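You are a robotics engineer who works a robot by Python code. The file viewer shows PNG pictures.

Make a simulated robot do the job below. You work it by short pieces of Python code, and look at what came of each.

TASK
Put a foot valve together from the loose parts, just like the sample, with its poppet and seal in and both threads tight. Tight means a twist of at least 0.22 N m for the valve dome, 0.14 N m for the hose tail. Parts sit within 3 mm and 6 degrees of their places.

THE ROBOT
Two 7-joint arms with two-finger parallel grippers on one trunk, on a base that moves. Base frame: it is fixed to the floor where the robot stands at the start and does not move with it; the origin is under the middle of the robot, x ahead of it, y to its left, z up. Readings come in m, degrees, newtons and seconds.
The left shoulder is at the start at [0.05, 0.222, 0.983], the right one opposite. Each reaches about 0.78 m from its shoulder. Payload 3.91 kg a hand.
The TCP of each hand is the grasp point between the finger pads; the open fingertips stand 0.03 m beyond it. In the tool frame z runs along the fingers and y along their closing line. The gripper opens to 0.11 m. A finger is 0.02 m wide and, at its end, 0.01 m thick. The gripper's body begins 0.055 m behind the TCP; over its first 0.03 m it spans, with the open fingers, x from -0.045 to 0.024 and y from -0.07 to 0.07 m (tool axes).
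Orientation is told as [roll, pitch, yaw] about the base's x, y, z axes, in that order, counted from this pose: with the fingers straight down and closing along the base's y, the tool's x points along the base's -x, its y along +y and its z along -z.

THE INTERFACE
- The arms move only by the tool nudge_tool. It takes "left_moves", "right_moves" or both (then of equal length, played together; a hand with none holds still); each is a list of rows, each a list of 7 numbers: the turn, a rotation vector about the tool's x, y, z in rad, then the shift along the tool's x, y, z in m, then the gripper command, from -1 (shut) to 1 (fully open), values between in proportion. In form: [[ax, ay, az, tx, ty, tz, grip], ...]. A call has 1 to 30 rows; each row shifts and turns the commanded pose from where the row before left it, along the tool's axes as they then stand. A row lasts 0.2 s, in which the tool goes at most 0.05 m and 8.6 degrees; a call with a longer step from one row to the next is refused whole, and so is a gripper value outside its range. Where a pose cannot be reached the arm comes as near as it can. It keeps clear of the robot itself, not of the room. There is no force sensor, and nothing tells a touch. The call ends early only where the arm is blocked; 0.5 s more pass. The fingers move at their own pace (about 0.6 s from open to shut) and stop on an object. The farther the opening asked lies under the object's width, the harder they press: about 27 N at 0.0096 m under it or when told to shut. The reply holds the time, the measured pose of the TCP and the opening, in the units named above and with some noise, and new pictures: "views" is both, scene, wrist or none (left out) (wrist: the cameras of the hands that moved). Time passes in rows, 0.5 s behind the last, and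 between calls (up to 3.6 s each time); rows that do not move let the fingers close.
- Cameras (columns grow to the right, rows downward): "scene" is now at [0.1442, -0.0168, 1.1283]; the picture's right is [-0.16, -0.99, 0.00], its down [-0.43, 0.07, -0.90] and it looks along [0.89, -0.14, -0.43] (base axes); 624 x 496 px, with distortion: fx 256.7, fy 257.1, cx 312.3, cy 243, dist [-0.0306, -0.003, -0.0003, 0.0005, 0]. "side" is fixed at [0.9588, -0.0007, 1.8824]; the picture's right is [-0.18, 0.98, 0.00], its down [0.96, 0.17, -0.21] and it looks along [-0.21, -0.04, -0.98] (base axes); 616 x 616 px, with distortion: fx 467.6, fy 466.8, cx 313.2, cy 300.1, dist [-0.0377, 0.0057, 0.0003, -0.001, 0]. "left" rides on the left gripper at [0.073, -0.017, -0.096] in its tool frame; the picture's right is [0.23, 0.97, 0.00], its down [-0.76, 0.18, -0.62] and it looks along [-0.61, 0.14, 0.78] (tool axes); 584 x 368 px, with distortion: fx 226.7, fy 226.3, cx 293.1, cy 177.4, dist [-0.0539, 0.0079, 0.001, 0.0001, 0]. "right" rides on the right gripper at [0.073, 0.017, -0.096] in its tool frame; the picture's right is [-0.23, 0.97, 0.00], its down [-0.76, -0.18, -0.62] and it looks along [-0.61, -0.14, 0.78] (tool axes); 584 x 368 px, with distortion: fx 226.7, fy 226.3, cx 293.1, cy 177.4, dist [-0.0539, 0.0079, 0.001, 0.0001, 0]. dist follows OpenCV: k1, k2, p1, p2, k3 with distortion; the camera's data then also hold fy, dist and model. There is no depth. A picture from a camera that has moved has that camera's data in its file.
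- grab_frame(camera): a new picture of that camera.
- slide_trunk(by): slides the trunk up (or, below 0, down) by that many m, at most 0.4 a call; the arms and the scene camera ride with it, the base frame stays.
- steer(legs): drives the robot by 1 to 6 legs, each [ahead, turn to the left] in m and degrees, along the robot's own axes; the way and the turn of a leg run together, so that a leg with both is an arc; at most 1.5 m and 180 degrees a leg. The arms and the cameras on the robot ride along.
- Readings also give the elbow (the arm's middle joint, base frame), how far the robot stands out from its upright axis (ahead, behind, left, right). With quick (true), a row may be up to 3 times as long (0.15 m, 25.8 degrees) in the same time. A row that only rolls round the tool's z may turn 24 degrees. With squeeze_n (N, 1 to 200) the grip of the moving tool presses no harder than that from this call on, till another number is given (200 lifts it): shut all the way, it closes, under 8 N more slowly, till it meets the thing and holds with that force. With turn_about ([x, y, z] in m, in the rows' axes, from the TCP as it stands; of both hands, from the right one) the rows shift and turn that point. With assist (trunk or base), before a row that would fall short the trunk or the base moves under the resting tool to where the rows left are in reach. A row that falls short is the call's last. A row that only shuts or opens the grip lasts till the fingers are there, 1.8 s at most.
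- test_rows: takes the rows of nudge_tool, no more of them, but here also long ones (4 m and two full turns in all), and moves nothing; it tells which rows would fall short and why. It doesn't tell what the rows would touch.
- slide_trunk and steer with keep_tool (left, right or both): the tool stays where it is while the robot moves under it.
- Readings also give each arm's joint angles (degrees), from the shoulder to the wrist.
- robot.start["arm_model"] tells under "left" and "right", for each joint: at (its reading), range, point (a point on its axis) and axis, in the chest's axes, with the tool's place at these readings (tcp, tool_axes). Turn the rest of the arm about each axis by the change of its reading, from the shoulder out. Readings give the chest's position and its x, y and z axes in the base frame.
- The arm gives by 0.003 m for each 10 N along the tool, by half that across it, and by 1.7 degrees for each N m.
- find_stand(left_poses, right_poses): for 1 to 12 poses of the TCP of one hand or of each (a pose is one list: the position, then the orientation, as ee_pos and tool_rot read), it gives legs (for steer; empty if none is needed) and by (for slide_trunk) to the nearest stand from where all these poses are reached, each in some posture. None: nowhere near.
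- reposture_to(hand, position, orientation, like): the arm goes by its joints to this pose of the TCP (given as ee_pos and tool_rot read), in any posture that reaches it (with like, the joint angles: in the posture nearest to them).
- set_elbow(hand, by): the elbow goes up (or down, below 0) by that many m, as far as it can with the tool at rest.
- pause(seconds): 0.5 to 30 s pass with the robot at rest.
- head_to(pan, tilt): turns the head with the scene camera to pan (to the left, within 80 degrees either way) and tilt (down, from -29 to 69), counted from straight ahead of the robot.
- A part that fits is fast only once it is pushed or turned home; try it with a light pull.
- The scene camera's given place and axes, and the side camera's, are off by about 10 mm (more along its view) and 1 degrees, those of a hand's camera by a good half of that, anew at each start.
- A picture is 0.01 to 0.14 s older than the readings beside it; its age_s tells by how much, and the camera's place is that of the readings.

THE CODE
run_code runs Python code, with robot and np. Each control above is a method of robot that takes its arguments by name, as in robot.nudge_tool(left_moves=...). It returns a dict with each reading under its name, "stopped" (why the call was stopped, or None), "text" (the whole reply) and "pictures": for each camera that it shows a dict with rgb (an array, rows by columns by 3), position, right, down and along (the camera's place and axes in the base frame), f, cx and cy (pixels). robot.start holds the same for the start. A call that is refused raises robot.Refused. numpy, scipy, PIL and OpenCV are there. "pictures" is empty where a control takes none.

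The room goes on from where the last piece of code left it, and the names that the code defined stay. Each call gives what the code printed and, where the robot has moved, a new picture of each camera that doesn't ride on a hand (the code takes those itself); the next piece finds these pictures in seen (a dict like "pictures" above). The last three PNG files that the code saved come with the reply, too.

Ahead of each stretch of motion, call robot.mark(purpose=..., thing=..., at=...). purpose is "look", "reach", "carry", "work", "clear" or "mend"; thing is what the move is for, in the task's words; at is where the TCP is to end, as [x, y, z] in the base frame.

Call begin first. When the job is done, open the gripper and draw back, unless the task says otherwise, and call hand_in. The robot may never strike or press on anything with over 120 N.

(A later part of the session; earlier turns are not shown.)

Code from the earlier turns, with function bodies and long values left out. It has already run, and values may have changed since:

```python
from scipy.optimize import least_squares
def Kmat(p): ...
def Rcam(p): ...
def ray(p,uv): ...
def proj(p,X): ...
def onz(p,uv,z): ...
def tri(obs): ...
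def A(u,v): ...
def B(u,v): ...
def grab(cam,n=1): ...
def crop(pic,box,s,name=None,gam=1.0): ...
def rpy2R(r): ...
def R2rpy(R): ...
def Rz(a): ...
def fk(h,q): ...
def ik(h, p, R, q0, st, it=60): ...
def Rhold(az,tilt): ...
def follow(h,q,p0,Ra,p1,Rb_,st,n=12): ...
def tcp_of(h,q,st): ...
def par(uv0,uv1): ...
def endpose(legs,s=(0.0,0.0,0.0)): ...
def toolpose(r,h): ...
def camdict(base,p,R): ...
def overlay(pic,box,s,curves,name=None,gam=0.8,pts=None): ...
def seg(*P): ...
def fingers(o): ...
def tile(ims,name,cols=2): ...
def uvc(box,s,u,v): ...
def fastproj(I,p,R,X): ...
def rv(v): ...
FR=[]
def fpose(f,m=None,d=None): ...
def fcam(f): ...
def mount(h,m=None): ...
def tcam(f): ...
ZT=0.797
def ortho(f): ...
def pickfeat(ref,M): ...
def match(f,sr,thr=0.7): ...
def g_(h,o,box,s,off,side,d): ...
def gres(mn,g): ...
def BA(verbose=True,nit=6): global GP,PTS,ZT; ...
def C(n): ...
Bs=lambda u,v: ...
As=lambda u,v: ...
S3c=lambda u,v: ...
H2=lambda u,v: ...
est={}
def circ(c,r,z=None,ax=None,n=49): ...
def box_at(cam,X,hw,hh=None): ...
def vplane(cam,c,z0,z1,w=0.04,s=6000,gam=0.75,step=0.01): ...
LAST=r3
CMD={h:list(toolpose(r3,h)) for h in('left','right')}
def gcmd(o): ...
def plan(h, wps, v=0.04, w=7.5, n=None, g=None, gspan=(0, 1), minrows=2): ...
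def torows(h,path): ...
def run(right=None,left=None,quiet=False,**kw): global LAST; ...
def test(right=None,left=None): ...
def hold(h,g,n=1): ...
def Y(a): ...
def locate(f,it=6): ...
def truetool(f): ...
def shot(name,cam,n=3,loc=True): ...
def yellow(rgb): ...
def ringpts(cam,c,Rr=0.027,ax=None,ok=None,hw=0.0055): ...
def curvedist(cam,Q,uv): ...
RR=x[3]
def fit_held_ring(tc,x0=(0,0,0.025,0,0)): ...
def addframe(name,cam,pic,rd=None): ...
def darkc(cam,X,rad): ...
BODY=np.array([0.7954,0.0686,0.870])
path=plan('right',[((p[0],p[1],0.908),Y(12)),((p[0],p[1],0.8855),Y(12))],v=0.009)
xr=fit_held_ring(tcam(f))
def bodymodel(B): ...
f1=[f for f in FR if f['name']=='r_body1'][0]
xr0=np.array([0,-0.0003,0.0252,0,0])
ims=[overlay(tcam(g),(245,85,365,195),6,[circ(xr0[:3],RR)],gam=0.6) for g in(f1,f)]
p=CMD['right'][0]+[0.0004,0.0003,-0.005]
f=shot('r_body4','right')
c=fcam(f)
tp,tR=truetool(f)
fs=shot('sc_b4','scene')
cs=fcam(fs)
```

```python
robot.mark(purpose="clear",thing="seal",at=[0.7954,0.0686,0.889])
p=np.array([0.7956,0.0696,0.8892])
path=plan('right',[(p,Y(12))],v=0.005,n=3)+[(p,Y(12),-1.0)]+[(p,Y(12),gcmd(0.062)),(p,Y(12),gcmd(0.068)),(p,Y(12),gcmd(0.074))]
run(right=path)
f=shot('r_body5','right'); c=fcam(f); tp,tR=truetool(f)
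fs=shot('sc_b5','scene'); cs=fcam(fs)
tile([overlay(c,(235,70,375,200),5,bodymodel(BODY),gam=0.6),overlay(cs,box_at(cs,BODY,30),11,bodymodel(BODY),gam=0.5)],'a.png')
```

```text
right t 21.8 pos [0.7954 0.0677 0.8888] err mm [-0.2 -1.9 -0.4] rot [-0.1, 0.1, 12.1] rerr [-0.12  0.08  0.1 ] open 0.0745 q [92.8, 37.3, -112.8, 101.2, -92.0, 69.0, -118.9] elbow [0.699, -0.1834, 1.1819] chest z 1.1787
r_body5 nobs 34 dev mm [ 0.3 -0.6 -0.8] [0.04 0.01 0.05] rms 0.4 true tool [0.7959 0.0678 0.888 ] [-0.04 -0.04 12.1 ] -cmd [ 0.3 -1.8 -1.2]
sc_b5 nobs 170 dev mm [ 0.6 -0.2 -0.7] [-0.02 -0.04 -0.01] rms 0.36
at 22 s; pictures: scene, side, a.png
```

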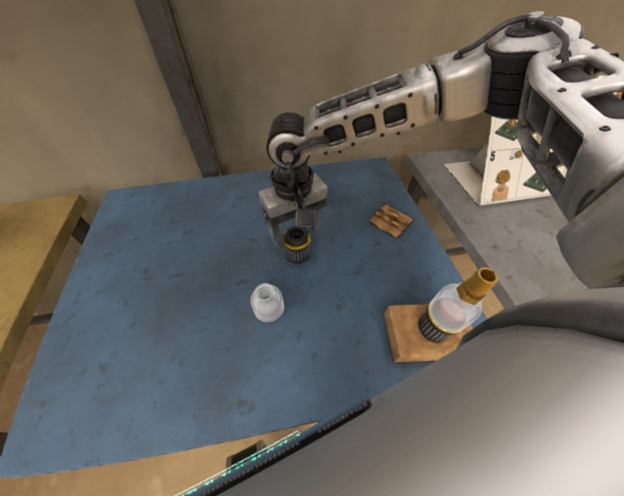

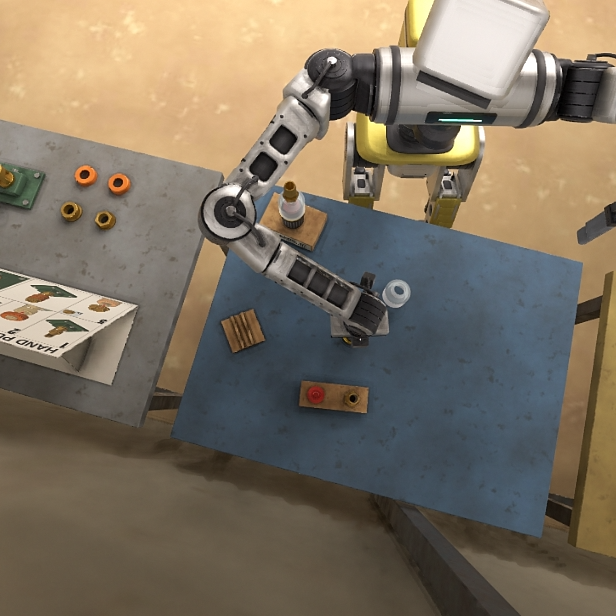

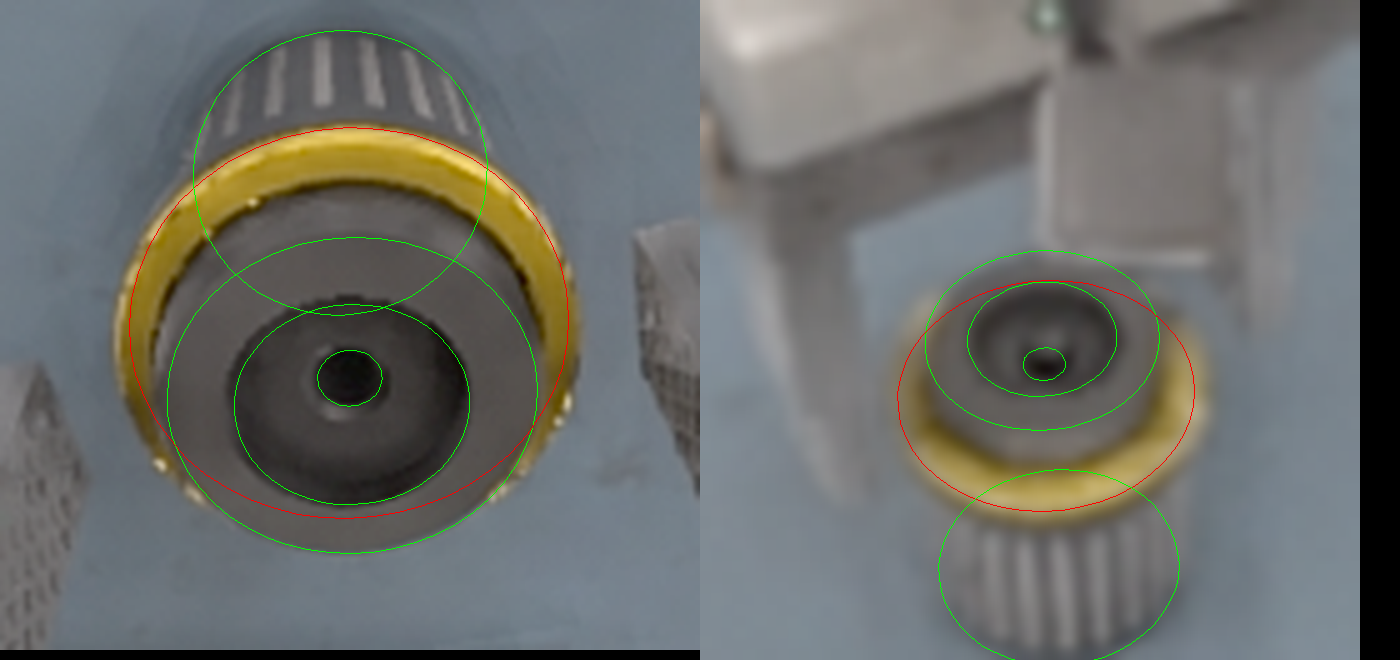

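```python
def yellow(rgb):
    a=rgb.astype(float); return np.clip(((a[...,1]-a[...,2])/(a[...,1]+15)-0.25)/0.3,0,1)*np.clip((a[...,1]-30)/30,0,1)
def fit_ring(cams,x0,sig_t=0.1,oks=None):
    x=np.r_[x0,0,0]
    for it in range(3):
        O=[ringpts(c,x[:3],RR,ax=rv([x[3],x[4],0]),ok=None if oks is None else oks[i]) for i,c in enumerate(cams)]
        s=least_squares(lambda x:np.concatenate([curvedist(c,circ(x[:3],RR,ax=rv([x[3],x[4],0]),n=145),o[:,:2])/0.3 for c,o in zip(cams,O) if len(o)]+[x[3:]/sig_t]),x,loss='soft_l1',x_scale=[1e-3]*3+[0.02]*2); x=s.x
    print('ring',x[:3],np.degrees(x[3:]),[len(o) for o in O],np.std(s.fun)); return x
ok=lambda a:110<a<270
x=fit_ring([c,cs],[BODY[0],BODY[1],0.856],oks=[ok,ok]); x=fit_ring([c,cs],[BODY[0],BODY[1],0.856],0.001,oks=[ok,ok])
sp=est['sample'][0]
ims=[overlay(c,(235,70,375,200),5,[circ(x[:3],RR)],gam=0.6),overlay(cs,box_at(cs,BODY,30),11,[circ(x[:3],RR)],gam=0.5)]
for n,hw in(('left0',40),('sc0',25),('right0',30),('sc3',35)):
    cc=C(n); ims.append(overlay(cc,box_at(cc,[sp[0],sp[1],0.875],hw),660/2/hw,[circ(sp,RR,z=0.8915),circ(sp,0.025,z=0.8365)],gam=0.6))
tile(ims[:4],'a.png'); tile(ims[4:],'b.png')
```

```text
ring [0.7956 0.0683 0.8587] [-1.071  -2.9129] [30, 31] 0.627462591907406
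ring [0.7956 0.0684 0.8575] [-0.0047 -0.0021] [30, 31] 0.7031721582247314
at 22 s; pictures: a.png, b.png
```

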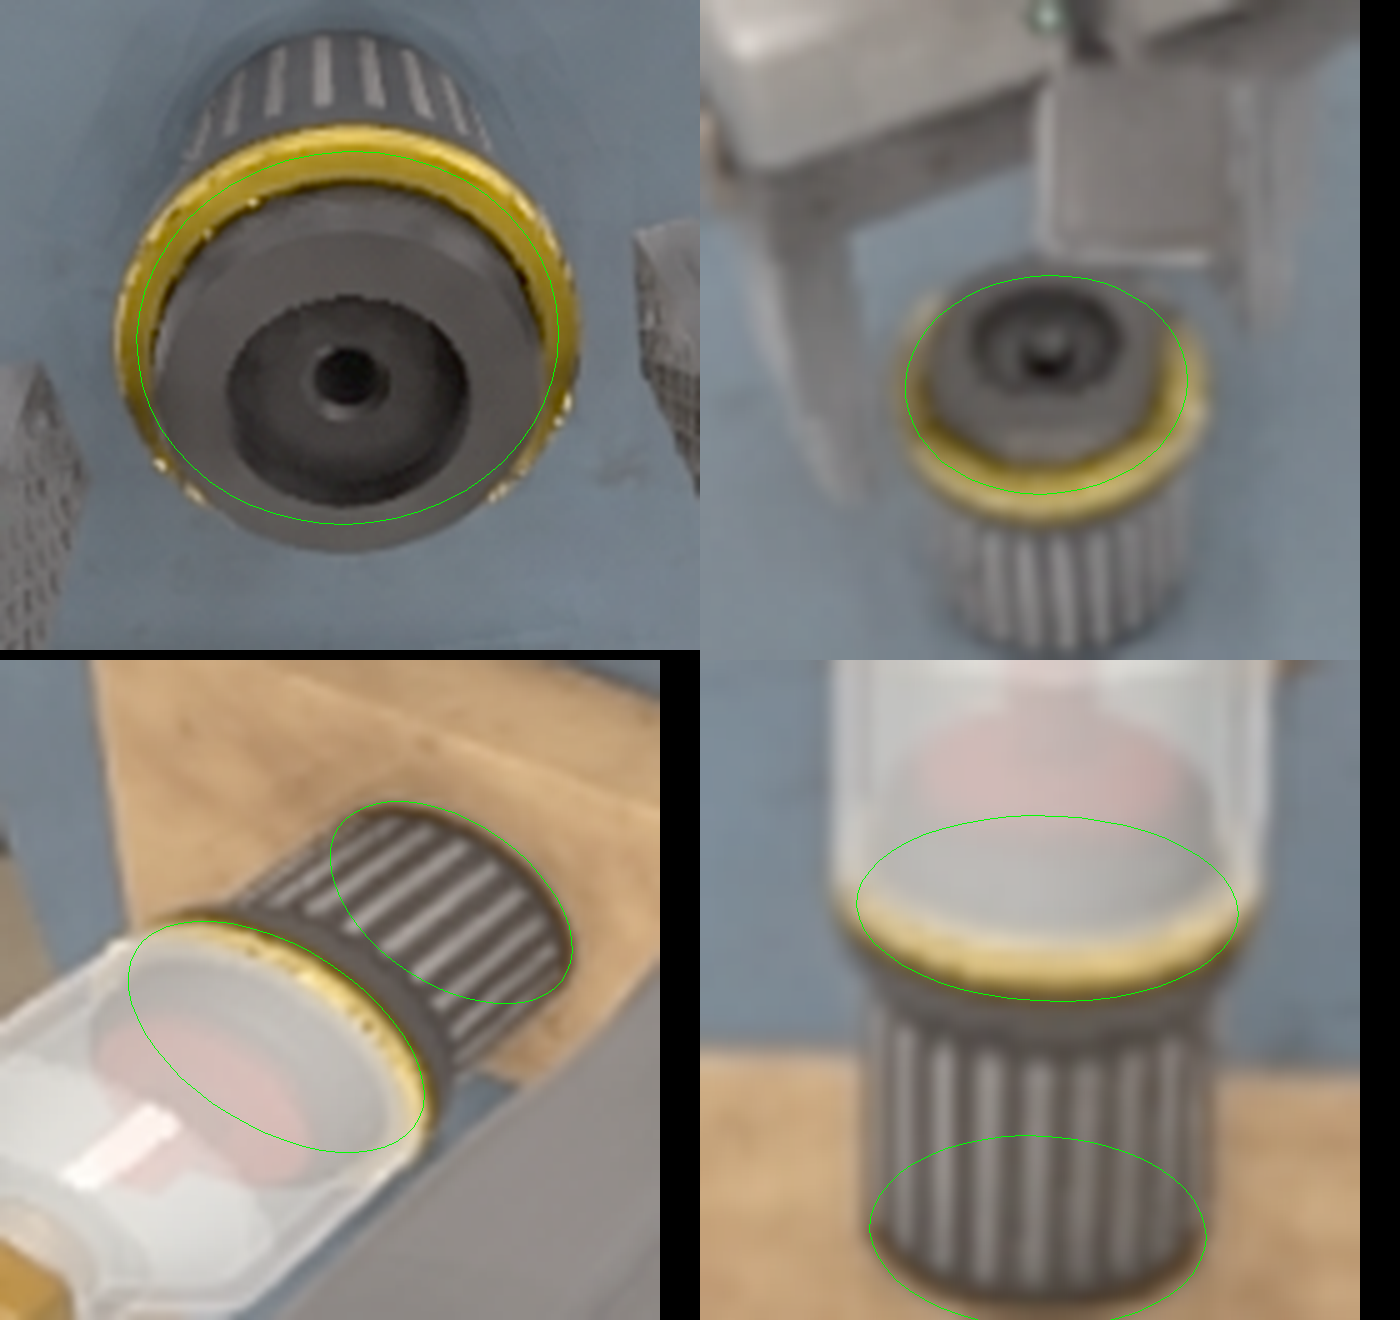

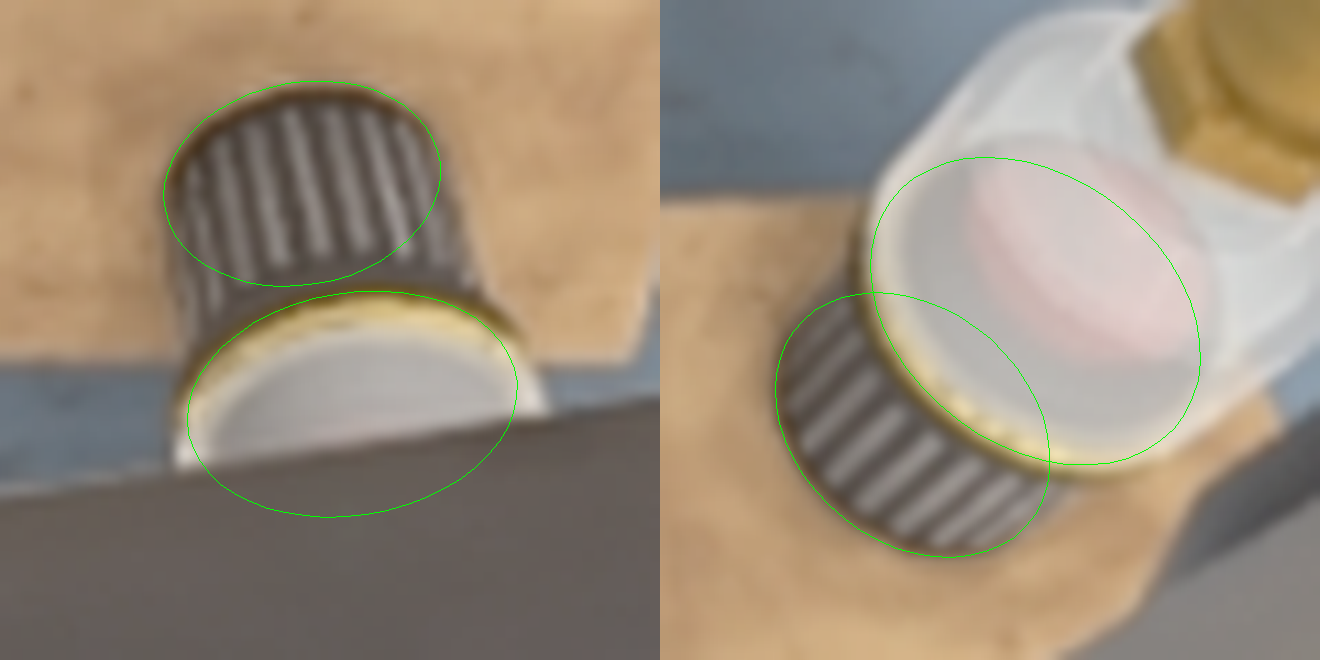

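```python
POP=est['pop'][0]+[0.0005,0.0005,0]
robot.mark(purpose="reach",thing="poppet",at=[POP[0],POP[1],0.867])
p=CMD['right'][0]
path=plan('right',[((p[0],p[1],0.925),Y(12)),((0.87,0.04,0.94),Y(12)),((POP[0],POP[1]+0.0015,0.905),Y(12))],v=0.03,g=gcmd(0.04),gspan=(0.4,0.95))
run(right=path)
f=shot('r_pop1','right'); c=fcam(f); tp,tR=truetool(f)
crop(f['pic'],(0,0,584,368),2,'a.png')
def popmodel(P_,zt): return [circ(P_,0.0185,z=zt-0.0245),circ(P_,0.0185,z=zt-0.021),(circ(P_,0.0065,z=zt),(0,255,255))]
overlay(c,box_at(c,POP-[0,0,0.015],45,45),12,popmodel(POP,POP[2]),'b.png',gam=0.7)
```

```text
right t 24.3 pos [0.9466 0.0084 0.9051] err mm [ 0.6 -1.   0.1] rot [-0.1, 0.3, 12.1] rerr [-0.16  0.27  0.1 ] open 0.0402 q [89.1, 29.3, -107.2, 58.4, -81.3, 75.0, -154.8] elbow [0.7131, -0.1428, 1.1693] chest z 1.179
r_pop1 nobs 32 dev mm [0.1 0.1 0.1] [-0.15  0.04 -0.01] rms 0.58 true tool [0.9465 0.0086 0.9054] [-0.25  0.21 12.05] -cmd [ 0.5 -0.7  0.4]
at 24 s; pictures: scene, side, a.png, b.png
```

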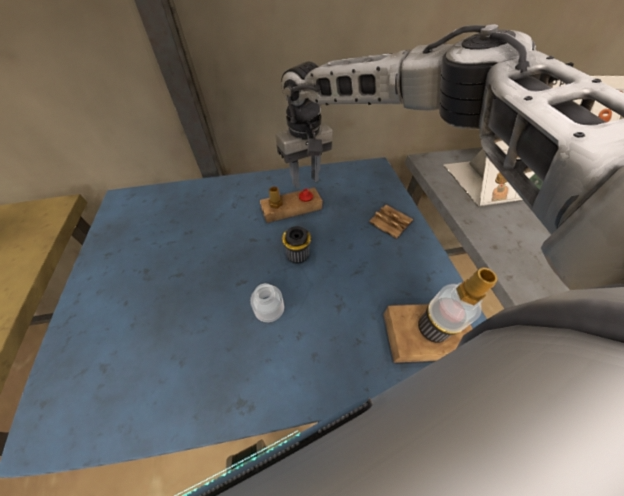

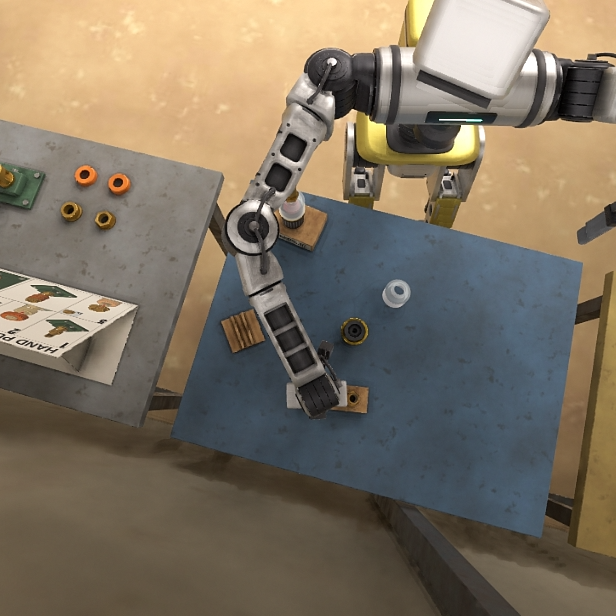

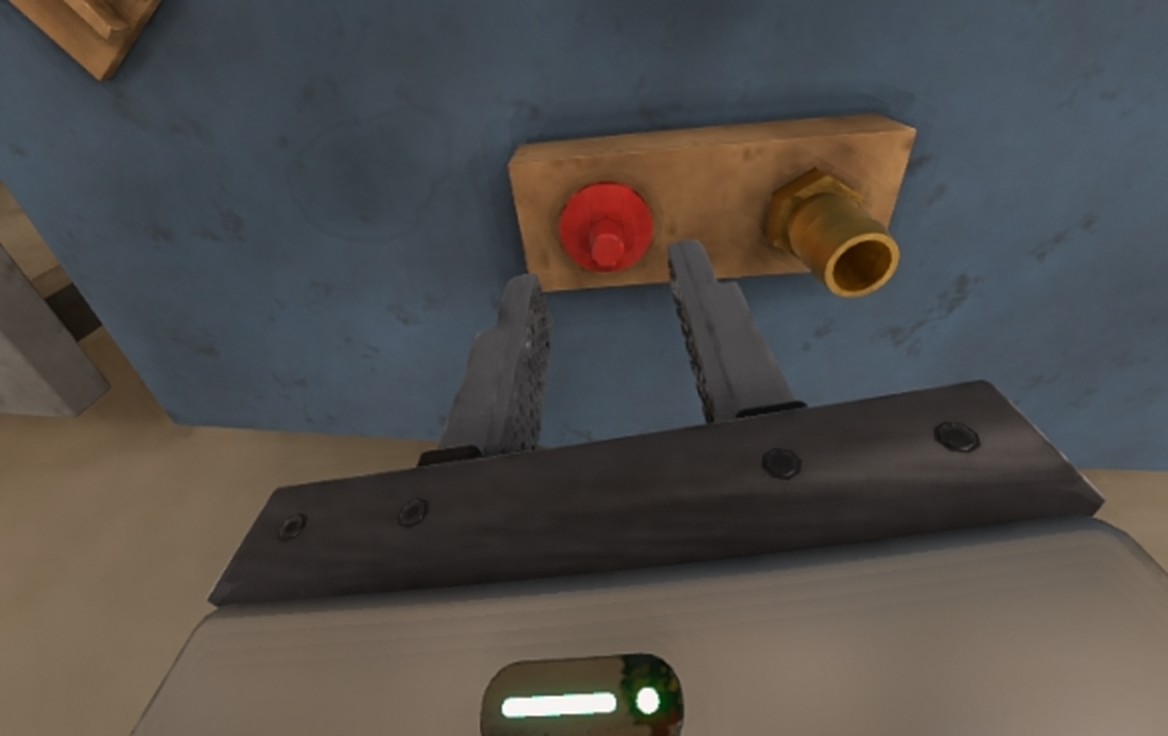

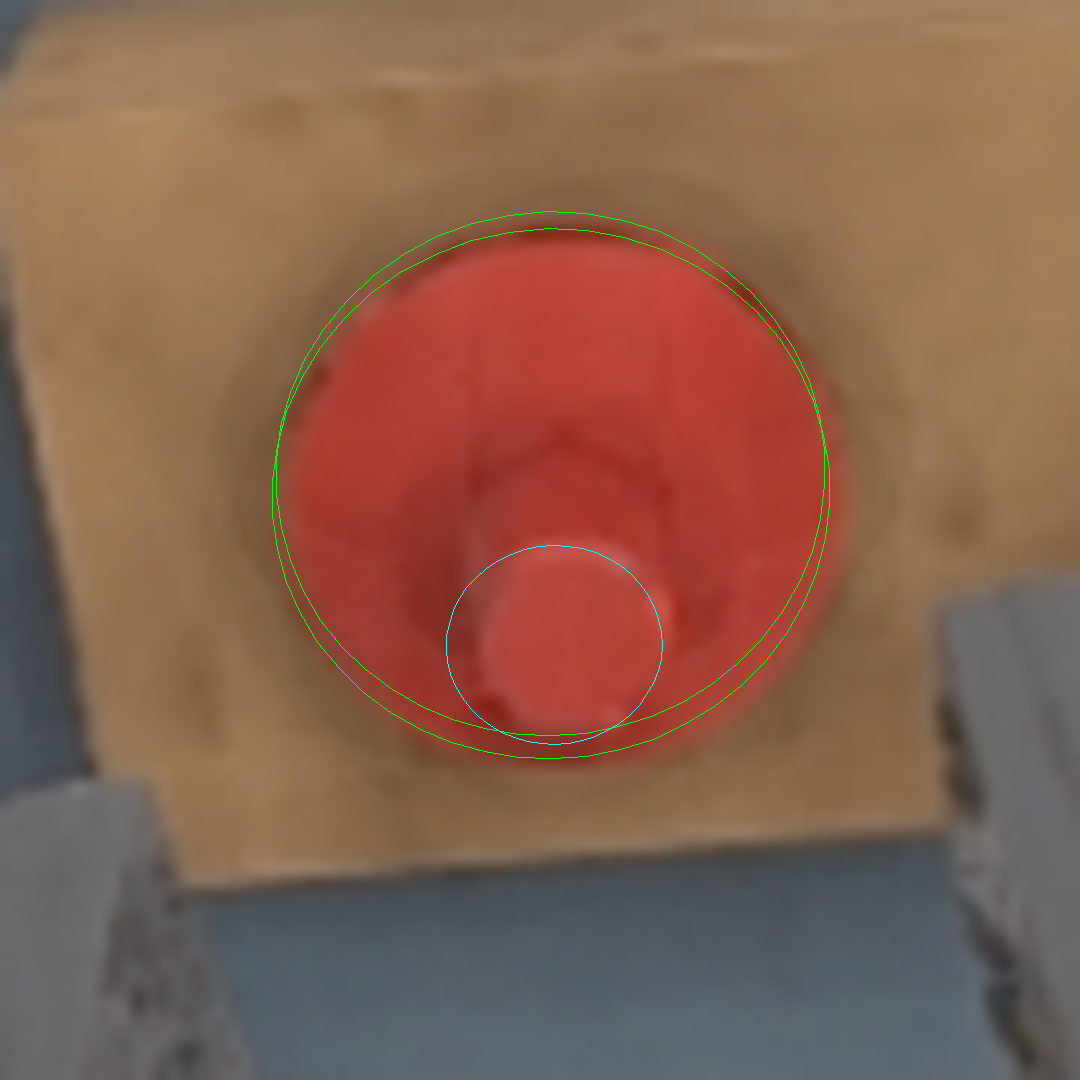

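```python
bx=box_at(c,POP-[0,0,0.015],45,45)
def redm(rgb):
    a=rgb.astype(float); return np.clip(((a[...,0]-a[...,1])/(a[...,0]+10)-0.33)/0.2,0,1)
def cen(cam,X,hw,fn):
    b=box_at(cam,X,hw); m=fn(cam['rgb'][b[1]:b[3],b[0]:b[2]]); yy,xx=np.mgrid[b[1]:b[3],b[0]:b[2]]; return np.array([(m*xx).sum(),(m*yy).sum()])/m.sum()
D=POP-[0,0,0.022]
print('disc',tri([(C(n),cen(C(n),D,hw,redm)) for n,hw in(('r_pop1',32),('side0',14),('right3',12),('left3',14))]))
print('knob',tri([(c,uvc(bx,12,575,636)),(C('side0'),uvc((286,365),8,240,235)),(C('sc3'),S3c(530,302)),(C('sc0'),As(464,172))]))
print('tail',tri([(c,H2(862,265)),(C('side0'),uvc((322,368),8,252,245)),(C('sc3'),S3c(370,297)),(C('sc0'),As(331,146))]))
print('block',tri([(c,H2(509,164)),(C('side0'),uvc((286,365),8,123,122)),(C('sc3'),S3c(613,358))]))
print('block',tri([(c,H2(915,128)),(C('side0'),uvc((322,368),8,373,156)),(C('sc3'),S3c(330,425))]))
overlay(c,(375,70,465,160),12,[],'b.png',gam=0.7)
```

```text
disc (array([0.9461, 0.0084, 0.83  ]), [array([-0.4,  0.6]), array([-0. , -0.2]), array([0. , 0.2]), array([ 0.2, -0.1])])
knob (array([0.9455, 0.0084, 0.8522]), [array([-1. ,  0.4]), array([ 0. , -0.2]), array([-0.1, -0.1]), array([-0.2,  0.1])])
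tail (array([0.9407, 0.088 , 0.8761]), [array([-0.1,  1.2]), array([ 0.1, -0.1]), array([-0.1,  0.3]), array([ 0.2, -0.1])])
block (array([ 0.9208, -0.0284,  0.8267]), [array([-1.2, -0.3]), array([0.2, 0.1]), array([-0.1,  0. ])])
block (array([0.9101, 0.1198, 0.8289]), [array([0.4, 0.5]), array([-0.6, -0.2]), array([-0.4,  0.1])])
at 24 s; pictures: b.png
```

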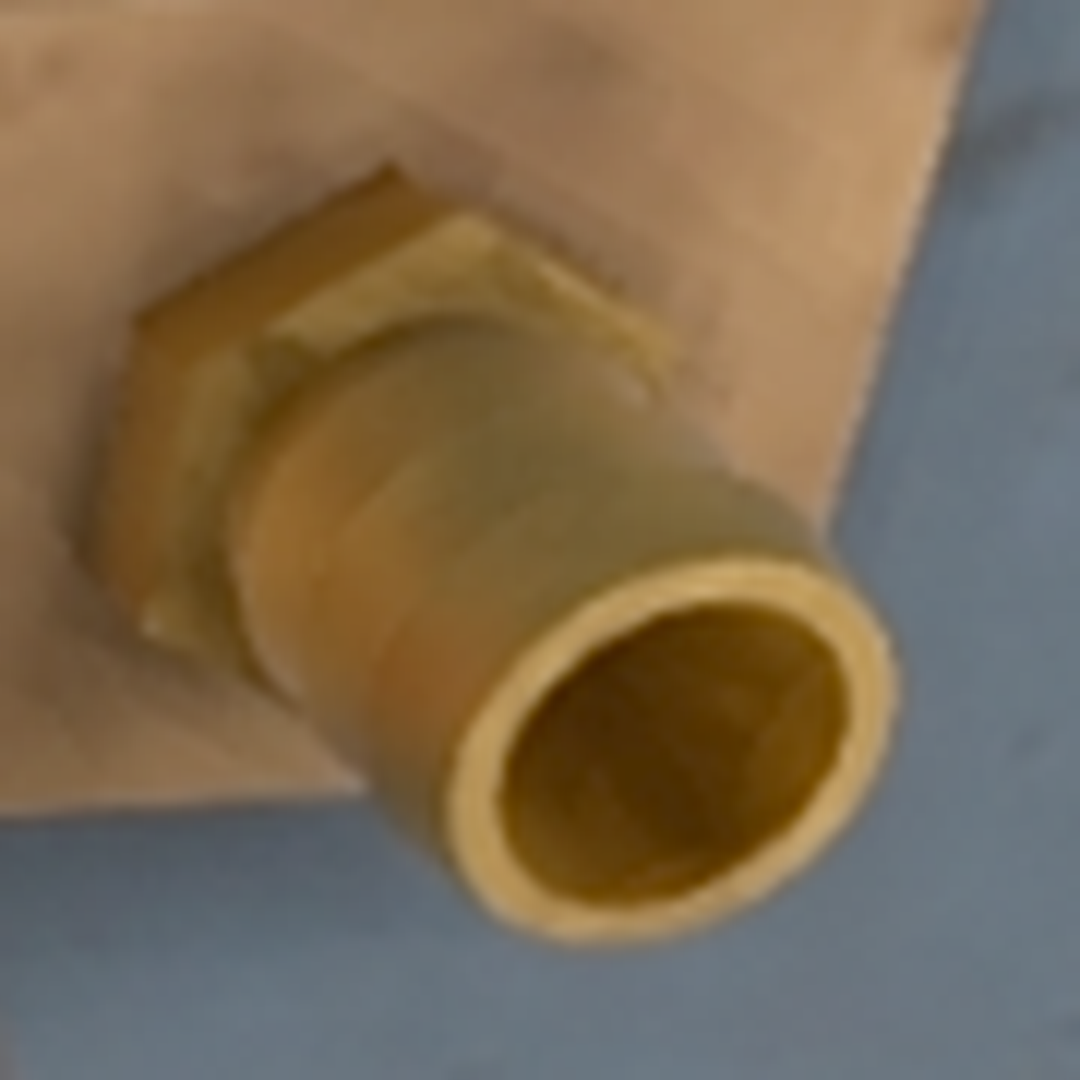

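```python
POP=np.array([0.9457,0.0086,0.8522]); TAIL=np.array([0.9405,0.088,0.8763])
p=np.array([0.9452,0.0095,0.8672])
run(right=plan('right',[(p,Y(12))],v=0.014,g=gcmd(0.026)))
f=shot('r_pop2','right'); c=fcam(f); tp,tR=truetool(f)
overlay(c,(250,80,360,190),9,popmodel(POP,POP[2])+[(tp+q@tR.T,(255,255,0)) for q in fingers(f['open'])],'a.png',gam=0.7)
print('knob in tool',tR.T@(POP-tp))
```

```text
right t 25.8 pos [0.9461 0.0088 0.8673] err mm [ 0.9 -0.7  0.1] rot [-0.1, 0.4, 12.1] rerr [-0.18  0.37  0.1 ] open 0.0271 q [84.7, 27.6, -107.5, 54.9, -82.2, 71.4, -156.1] elbow [0.7155, -0.1365, 1.1474] chest z 1.179
r_pop2 nobs 20 dev mm [ 0.1 -0.5  0.1] [-0.05  0.08  0.17] rms 0.62 true tool [0.9455 0.0085 0.8666] [-0.15  0.25 12.22] -cmd [ 0.3 -1.  -0.6]
knob in tool [-0.0003  0.0001  0.0144]
at 26 s; pictures: scene, side, a.png
```

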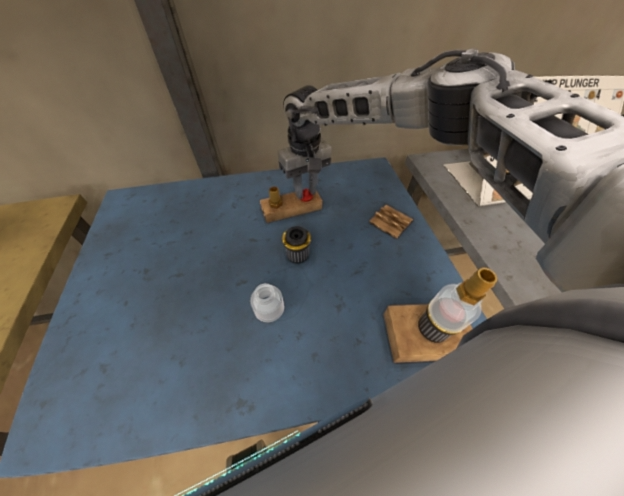

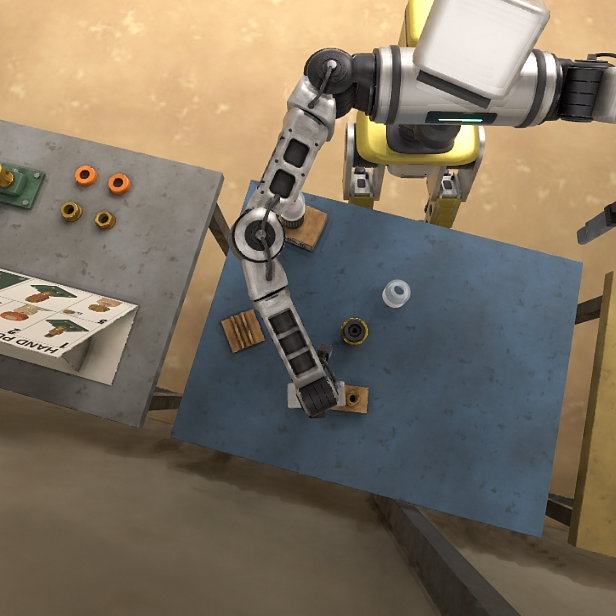

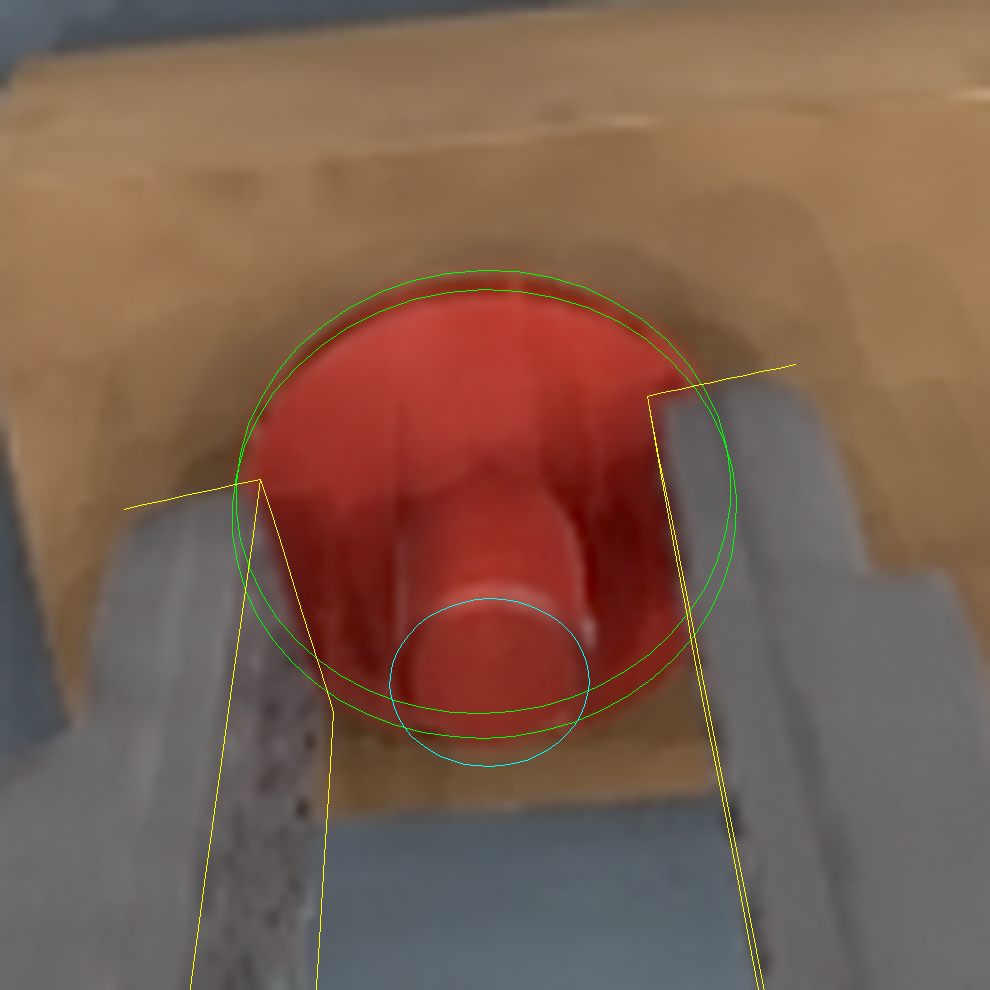

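```python
p=CMD['right'][0].copy()
run(right=[(p,Y(12),gcmd(0.018))]+[(p,Y(12),-1.0)]*3,squeeze_n=15)
fg=shot('r_pop3','right',loc=False)
if 0.008<LAST['right_opening']<0.016:
    robot.mark(purpose="carry",thing="poppet",at=[BODY[0],BODY[1],0.91])
    path=plan('right',[((p[0],p[1],0.905),Y(12))],v=0.015)[:-1]
    c0=list(CMD['right']); CMD['right']=[path[-1][0],path[-1][1]]
    path+=plan('right',[((p[0]-0.002,p[1]+0.001,0.93),Y(12)),((0.87,0.04,0.965),Y(12)),((BODY[0],BODY[1]+0.0015,0.956),Y(12))],v=0.03); CMD['right']=c0
    run(right=path)
    f=shot('r_pop4','right'); c=fcam(f); tp,tR=truetool(f); fs=shot('sc_p4','scene'); cs=fcam(fs)
    PT=np.array([-0.0003,0,0.0391])
    def heldpop(tp,tR,PT=PT): return [(tp+circ(PT,0.0185)@tR.T,(0,255,255)),(tp+circ(PT-[0,0,0.0035],0.0185)@tR.T,(0,255,255)),(tp+np.array([PT,PT+[0,0,0.02]])@tR.T,(255,255,0))]
    tile([overlay(tcam(fg),(250,70,360,190),6,heldpop(np.zeros(3),np.eye(3)),gam=0.6),overlay(c,(250,70,360,190),6,heldpop(tp,tR)+bodymodel(BODY),gam=0.6)],'a.png')
    overlay(cs,box_at(cs,BODY+[0,0,0.025],35),14,heldpop(tp,tR),'b.png',gam=0.6)
```

```text
right t 27.3 pos [0.9455 0.0087 0.8671] err mm [ 0.3 -0.8 -0.1] rot [-0.1, 0.3, 12.1] rerr [-0.16  0.27  0.1 ] open 0.0117 q [84.7, 27.6, -107.4, 54.9, -82.2, 71.4, -156.2] elbow [0.7153, -0.1379, 1.1482] chest z 1.179
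right t 30.2 pos [0.7945 0.0692 0.9561] err mm [-0.9 -0.9  0.1] rot [-0.1, 0.3, 12.1] rerr [-0.16  0.27  0.1 ] open 0.0117 q [100.3, 38.9, -109.6, 104.3, -85.1, 75.7, -119.5] elbow [0.6934, -0.1925, 1.2172] chest z 1.1794
r_pop4 nobs 67 dev mm [-0.4  0.3 -0.6] [-0.1   0.1   0.01] rms 0.49 true tool [0.7943 0.0695 0.9553] [-0.16  0.25 12.08] -cmd [-1.1 -0.6 -0.7]
sc_p4 nobs 173 dev mm [ 0.7 -0.3 -0.7] [-0.01 -0.03 -0.  ] rms 0.35
at 30 s; pictures: scene, side, a.png, b.png
```

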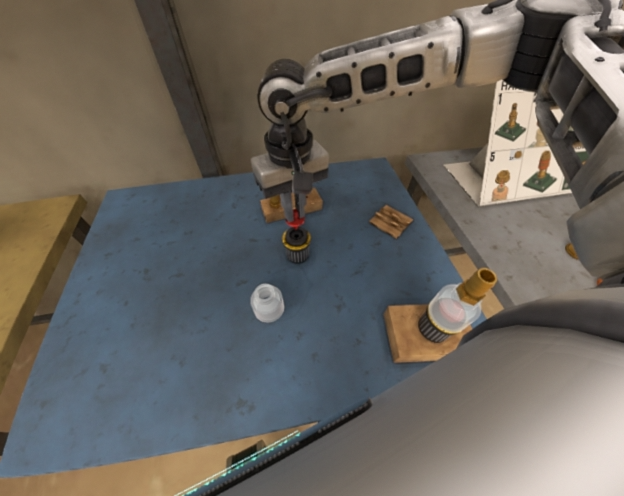

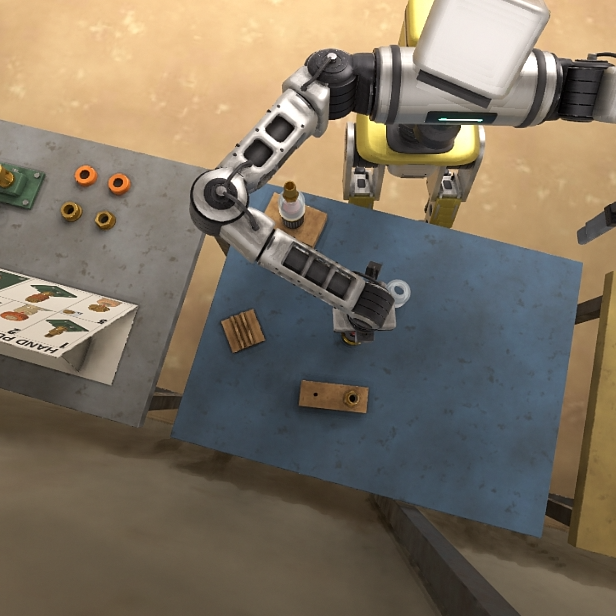

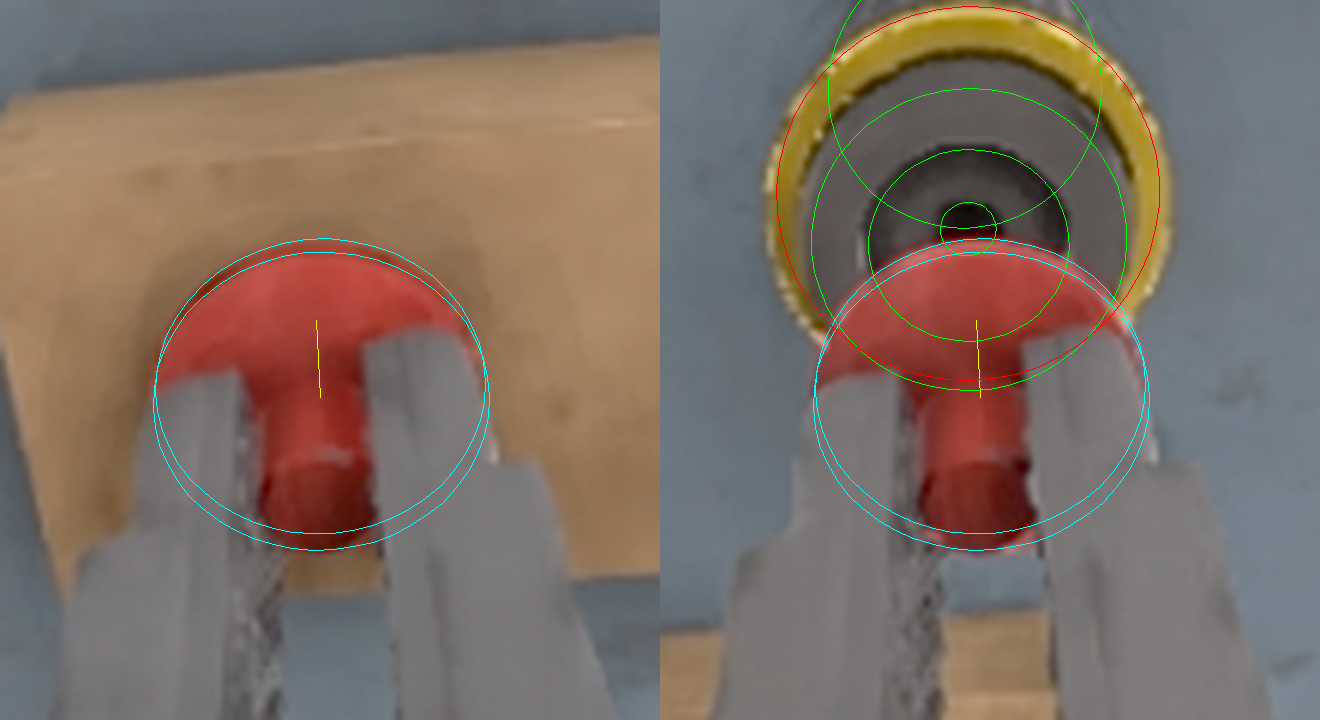

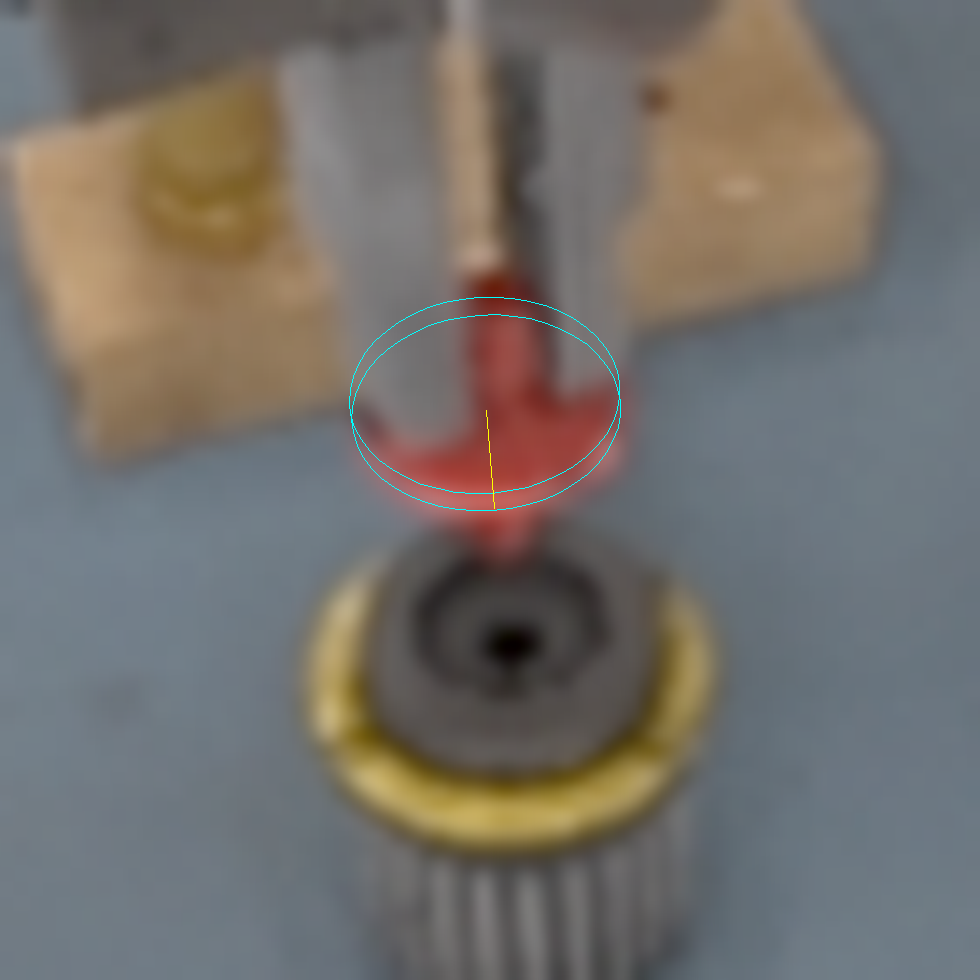

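```python
c5=C('r_body5'); print('hole',onz(c5,darkc(c5,np.array([BODY[0],BODY[1],0.863]),0.007),0.8628))
PT=np.array([-0.0002,-0.0002,0.0391]); print('disc',tp+tR@PT)
d=np.array([0.7954,0.0684])-(tp+tR@PT)[:2]
p=CMD['right'][0]+[d[0]-0.0001,d[1]+0.0002,0]
run(right=plan('right',[((p[0],p[1],0.945),Y(12)),((p[0],p[1],0.924),Y(12))],v=0.007))
f=shot('r_pop5','right'); c=fcam(f); tp,tR=truetool(f); fs=shot('sc_p5','scene'); cs=fcam(fs)
print('disc',tp+tR@PT)
tile([overlay(c,(245,65,365,185),6,heldpop(tp,tR,PT)+bodymodel(BODY),gam=0.6),overlay(cs,box_at(cs,BODY+[0,0,0.0],30),12,heldpop(tp,tR,PT),gam=0.6)],'a.png')
```

```text
hole [0.7954 0.0689 0.8628]
disc [0.7944 0.0692 0.9162]
right t 32.0 pos [0.7954 0.0669 0.9237] err mm [-0.9 -2.6 -0.3] rot [-0.1, 0.4, 12.1] rerr [-0.18  0.37  0.1 ] open 0.0117 q [96.6, 38.4, -111.2, 103.0, -88.5, 72.5, -119.4] elbow [0.6961, -0.1877, 1.2029] chest z 1.1794
r_pop5 nobs 49 dev mm [ 0.1 -0.7 -0.8] [-0.07  0.03  0.08] rms 0.57 true tool [0.7957 0.0671 0.9228] [-0.14  0.26 12.11] -cmd [-0.6 -2.4 -1.2]
sc_p5 nobs 172 dev mm [ 0.7 -0.3 -0.7] [-0.01 -0.04 -0.  ] rms 0.33 
disc [0.7958 0.0668 0.8837]
at 32 s; pictures: scene, side, a.png
```

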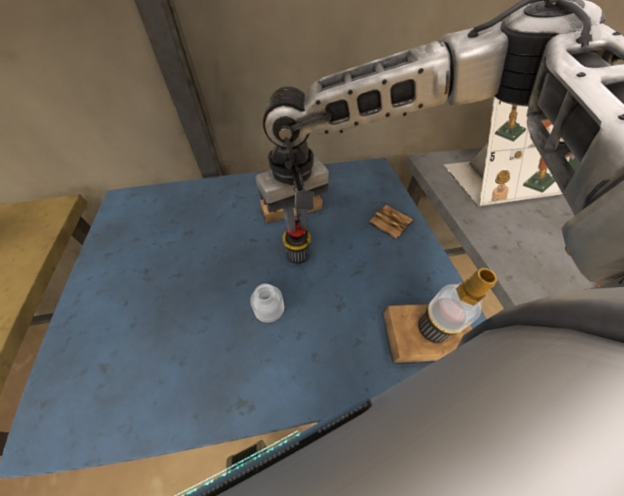

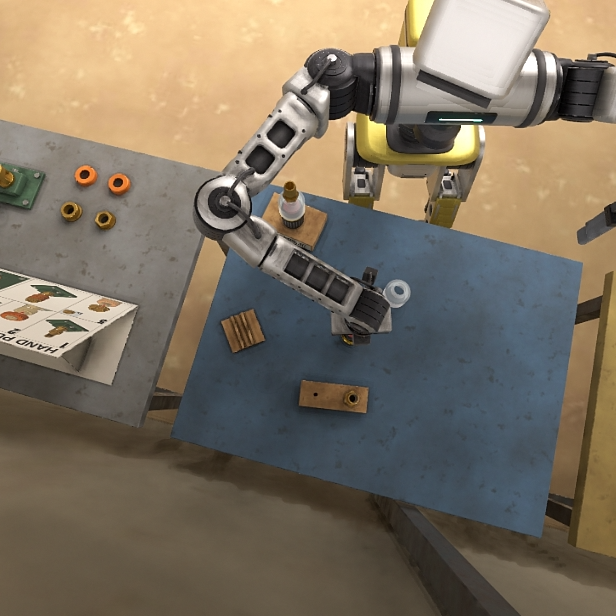

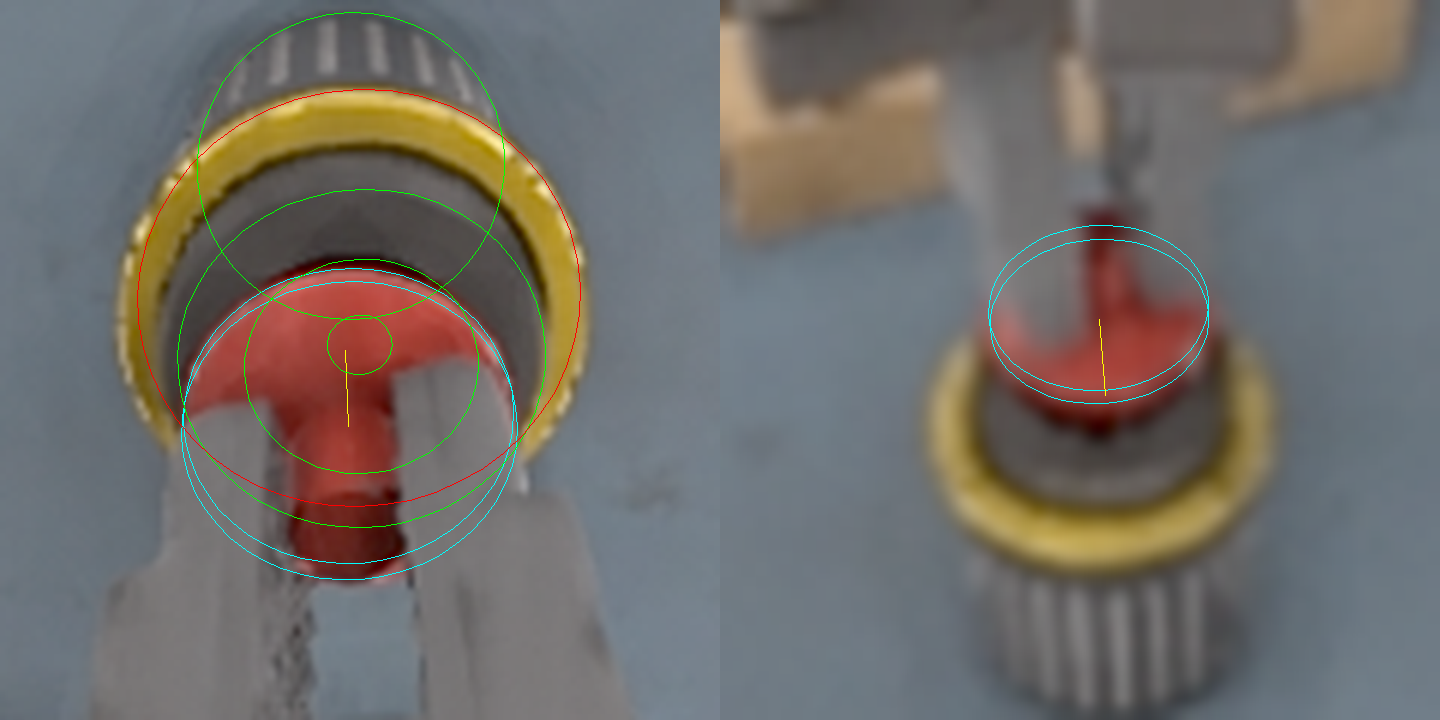

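```python
p=CMD['right'][0]+[-0.0002,0.0013,0]
run(right=plan('right',[((p[0],p[1],0.920),Y(12)),((p[0],p[1],0.9115),Y(12))],v=0.005))
f=shot('r_pop6','right'); c=fcam(f); tp,tR=truetool(f)
print('disc',tp+tR@PT)
overlay(c,(245,65,365,185),7,heldpop(tp,tR,PT)+bodymodel(BODY),'a.png',gam=0.6)
```

```text
right t 33.1 pos [0.7954 0.0684 0.9104] err mm [-0.7 -2.4 -1.1] rot [-0.1, 0.3, 12.1] rerr [-0.16  0.27  0.1 ] open 0.0117 q [95.1, 37.7, -111.7, 102.1, -89.7, 71.3, -119.2] elbow [0.6993, -0.186, 1.1956] chest z 1.1794
r_pop6 nobs 47 dev mm [ 0.3 -0.6 -0.3] [-0.06  0.06  0.04] rms 0.39 true tool [0.796  0.0689 0.9104] [-0.15  0.19 12.11] -cmd [-0.1 -1.9 -1.1]
disc [0.7962 0.0686 0.8713]
at 33 s; pictures: scene, side, a.png
```

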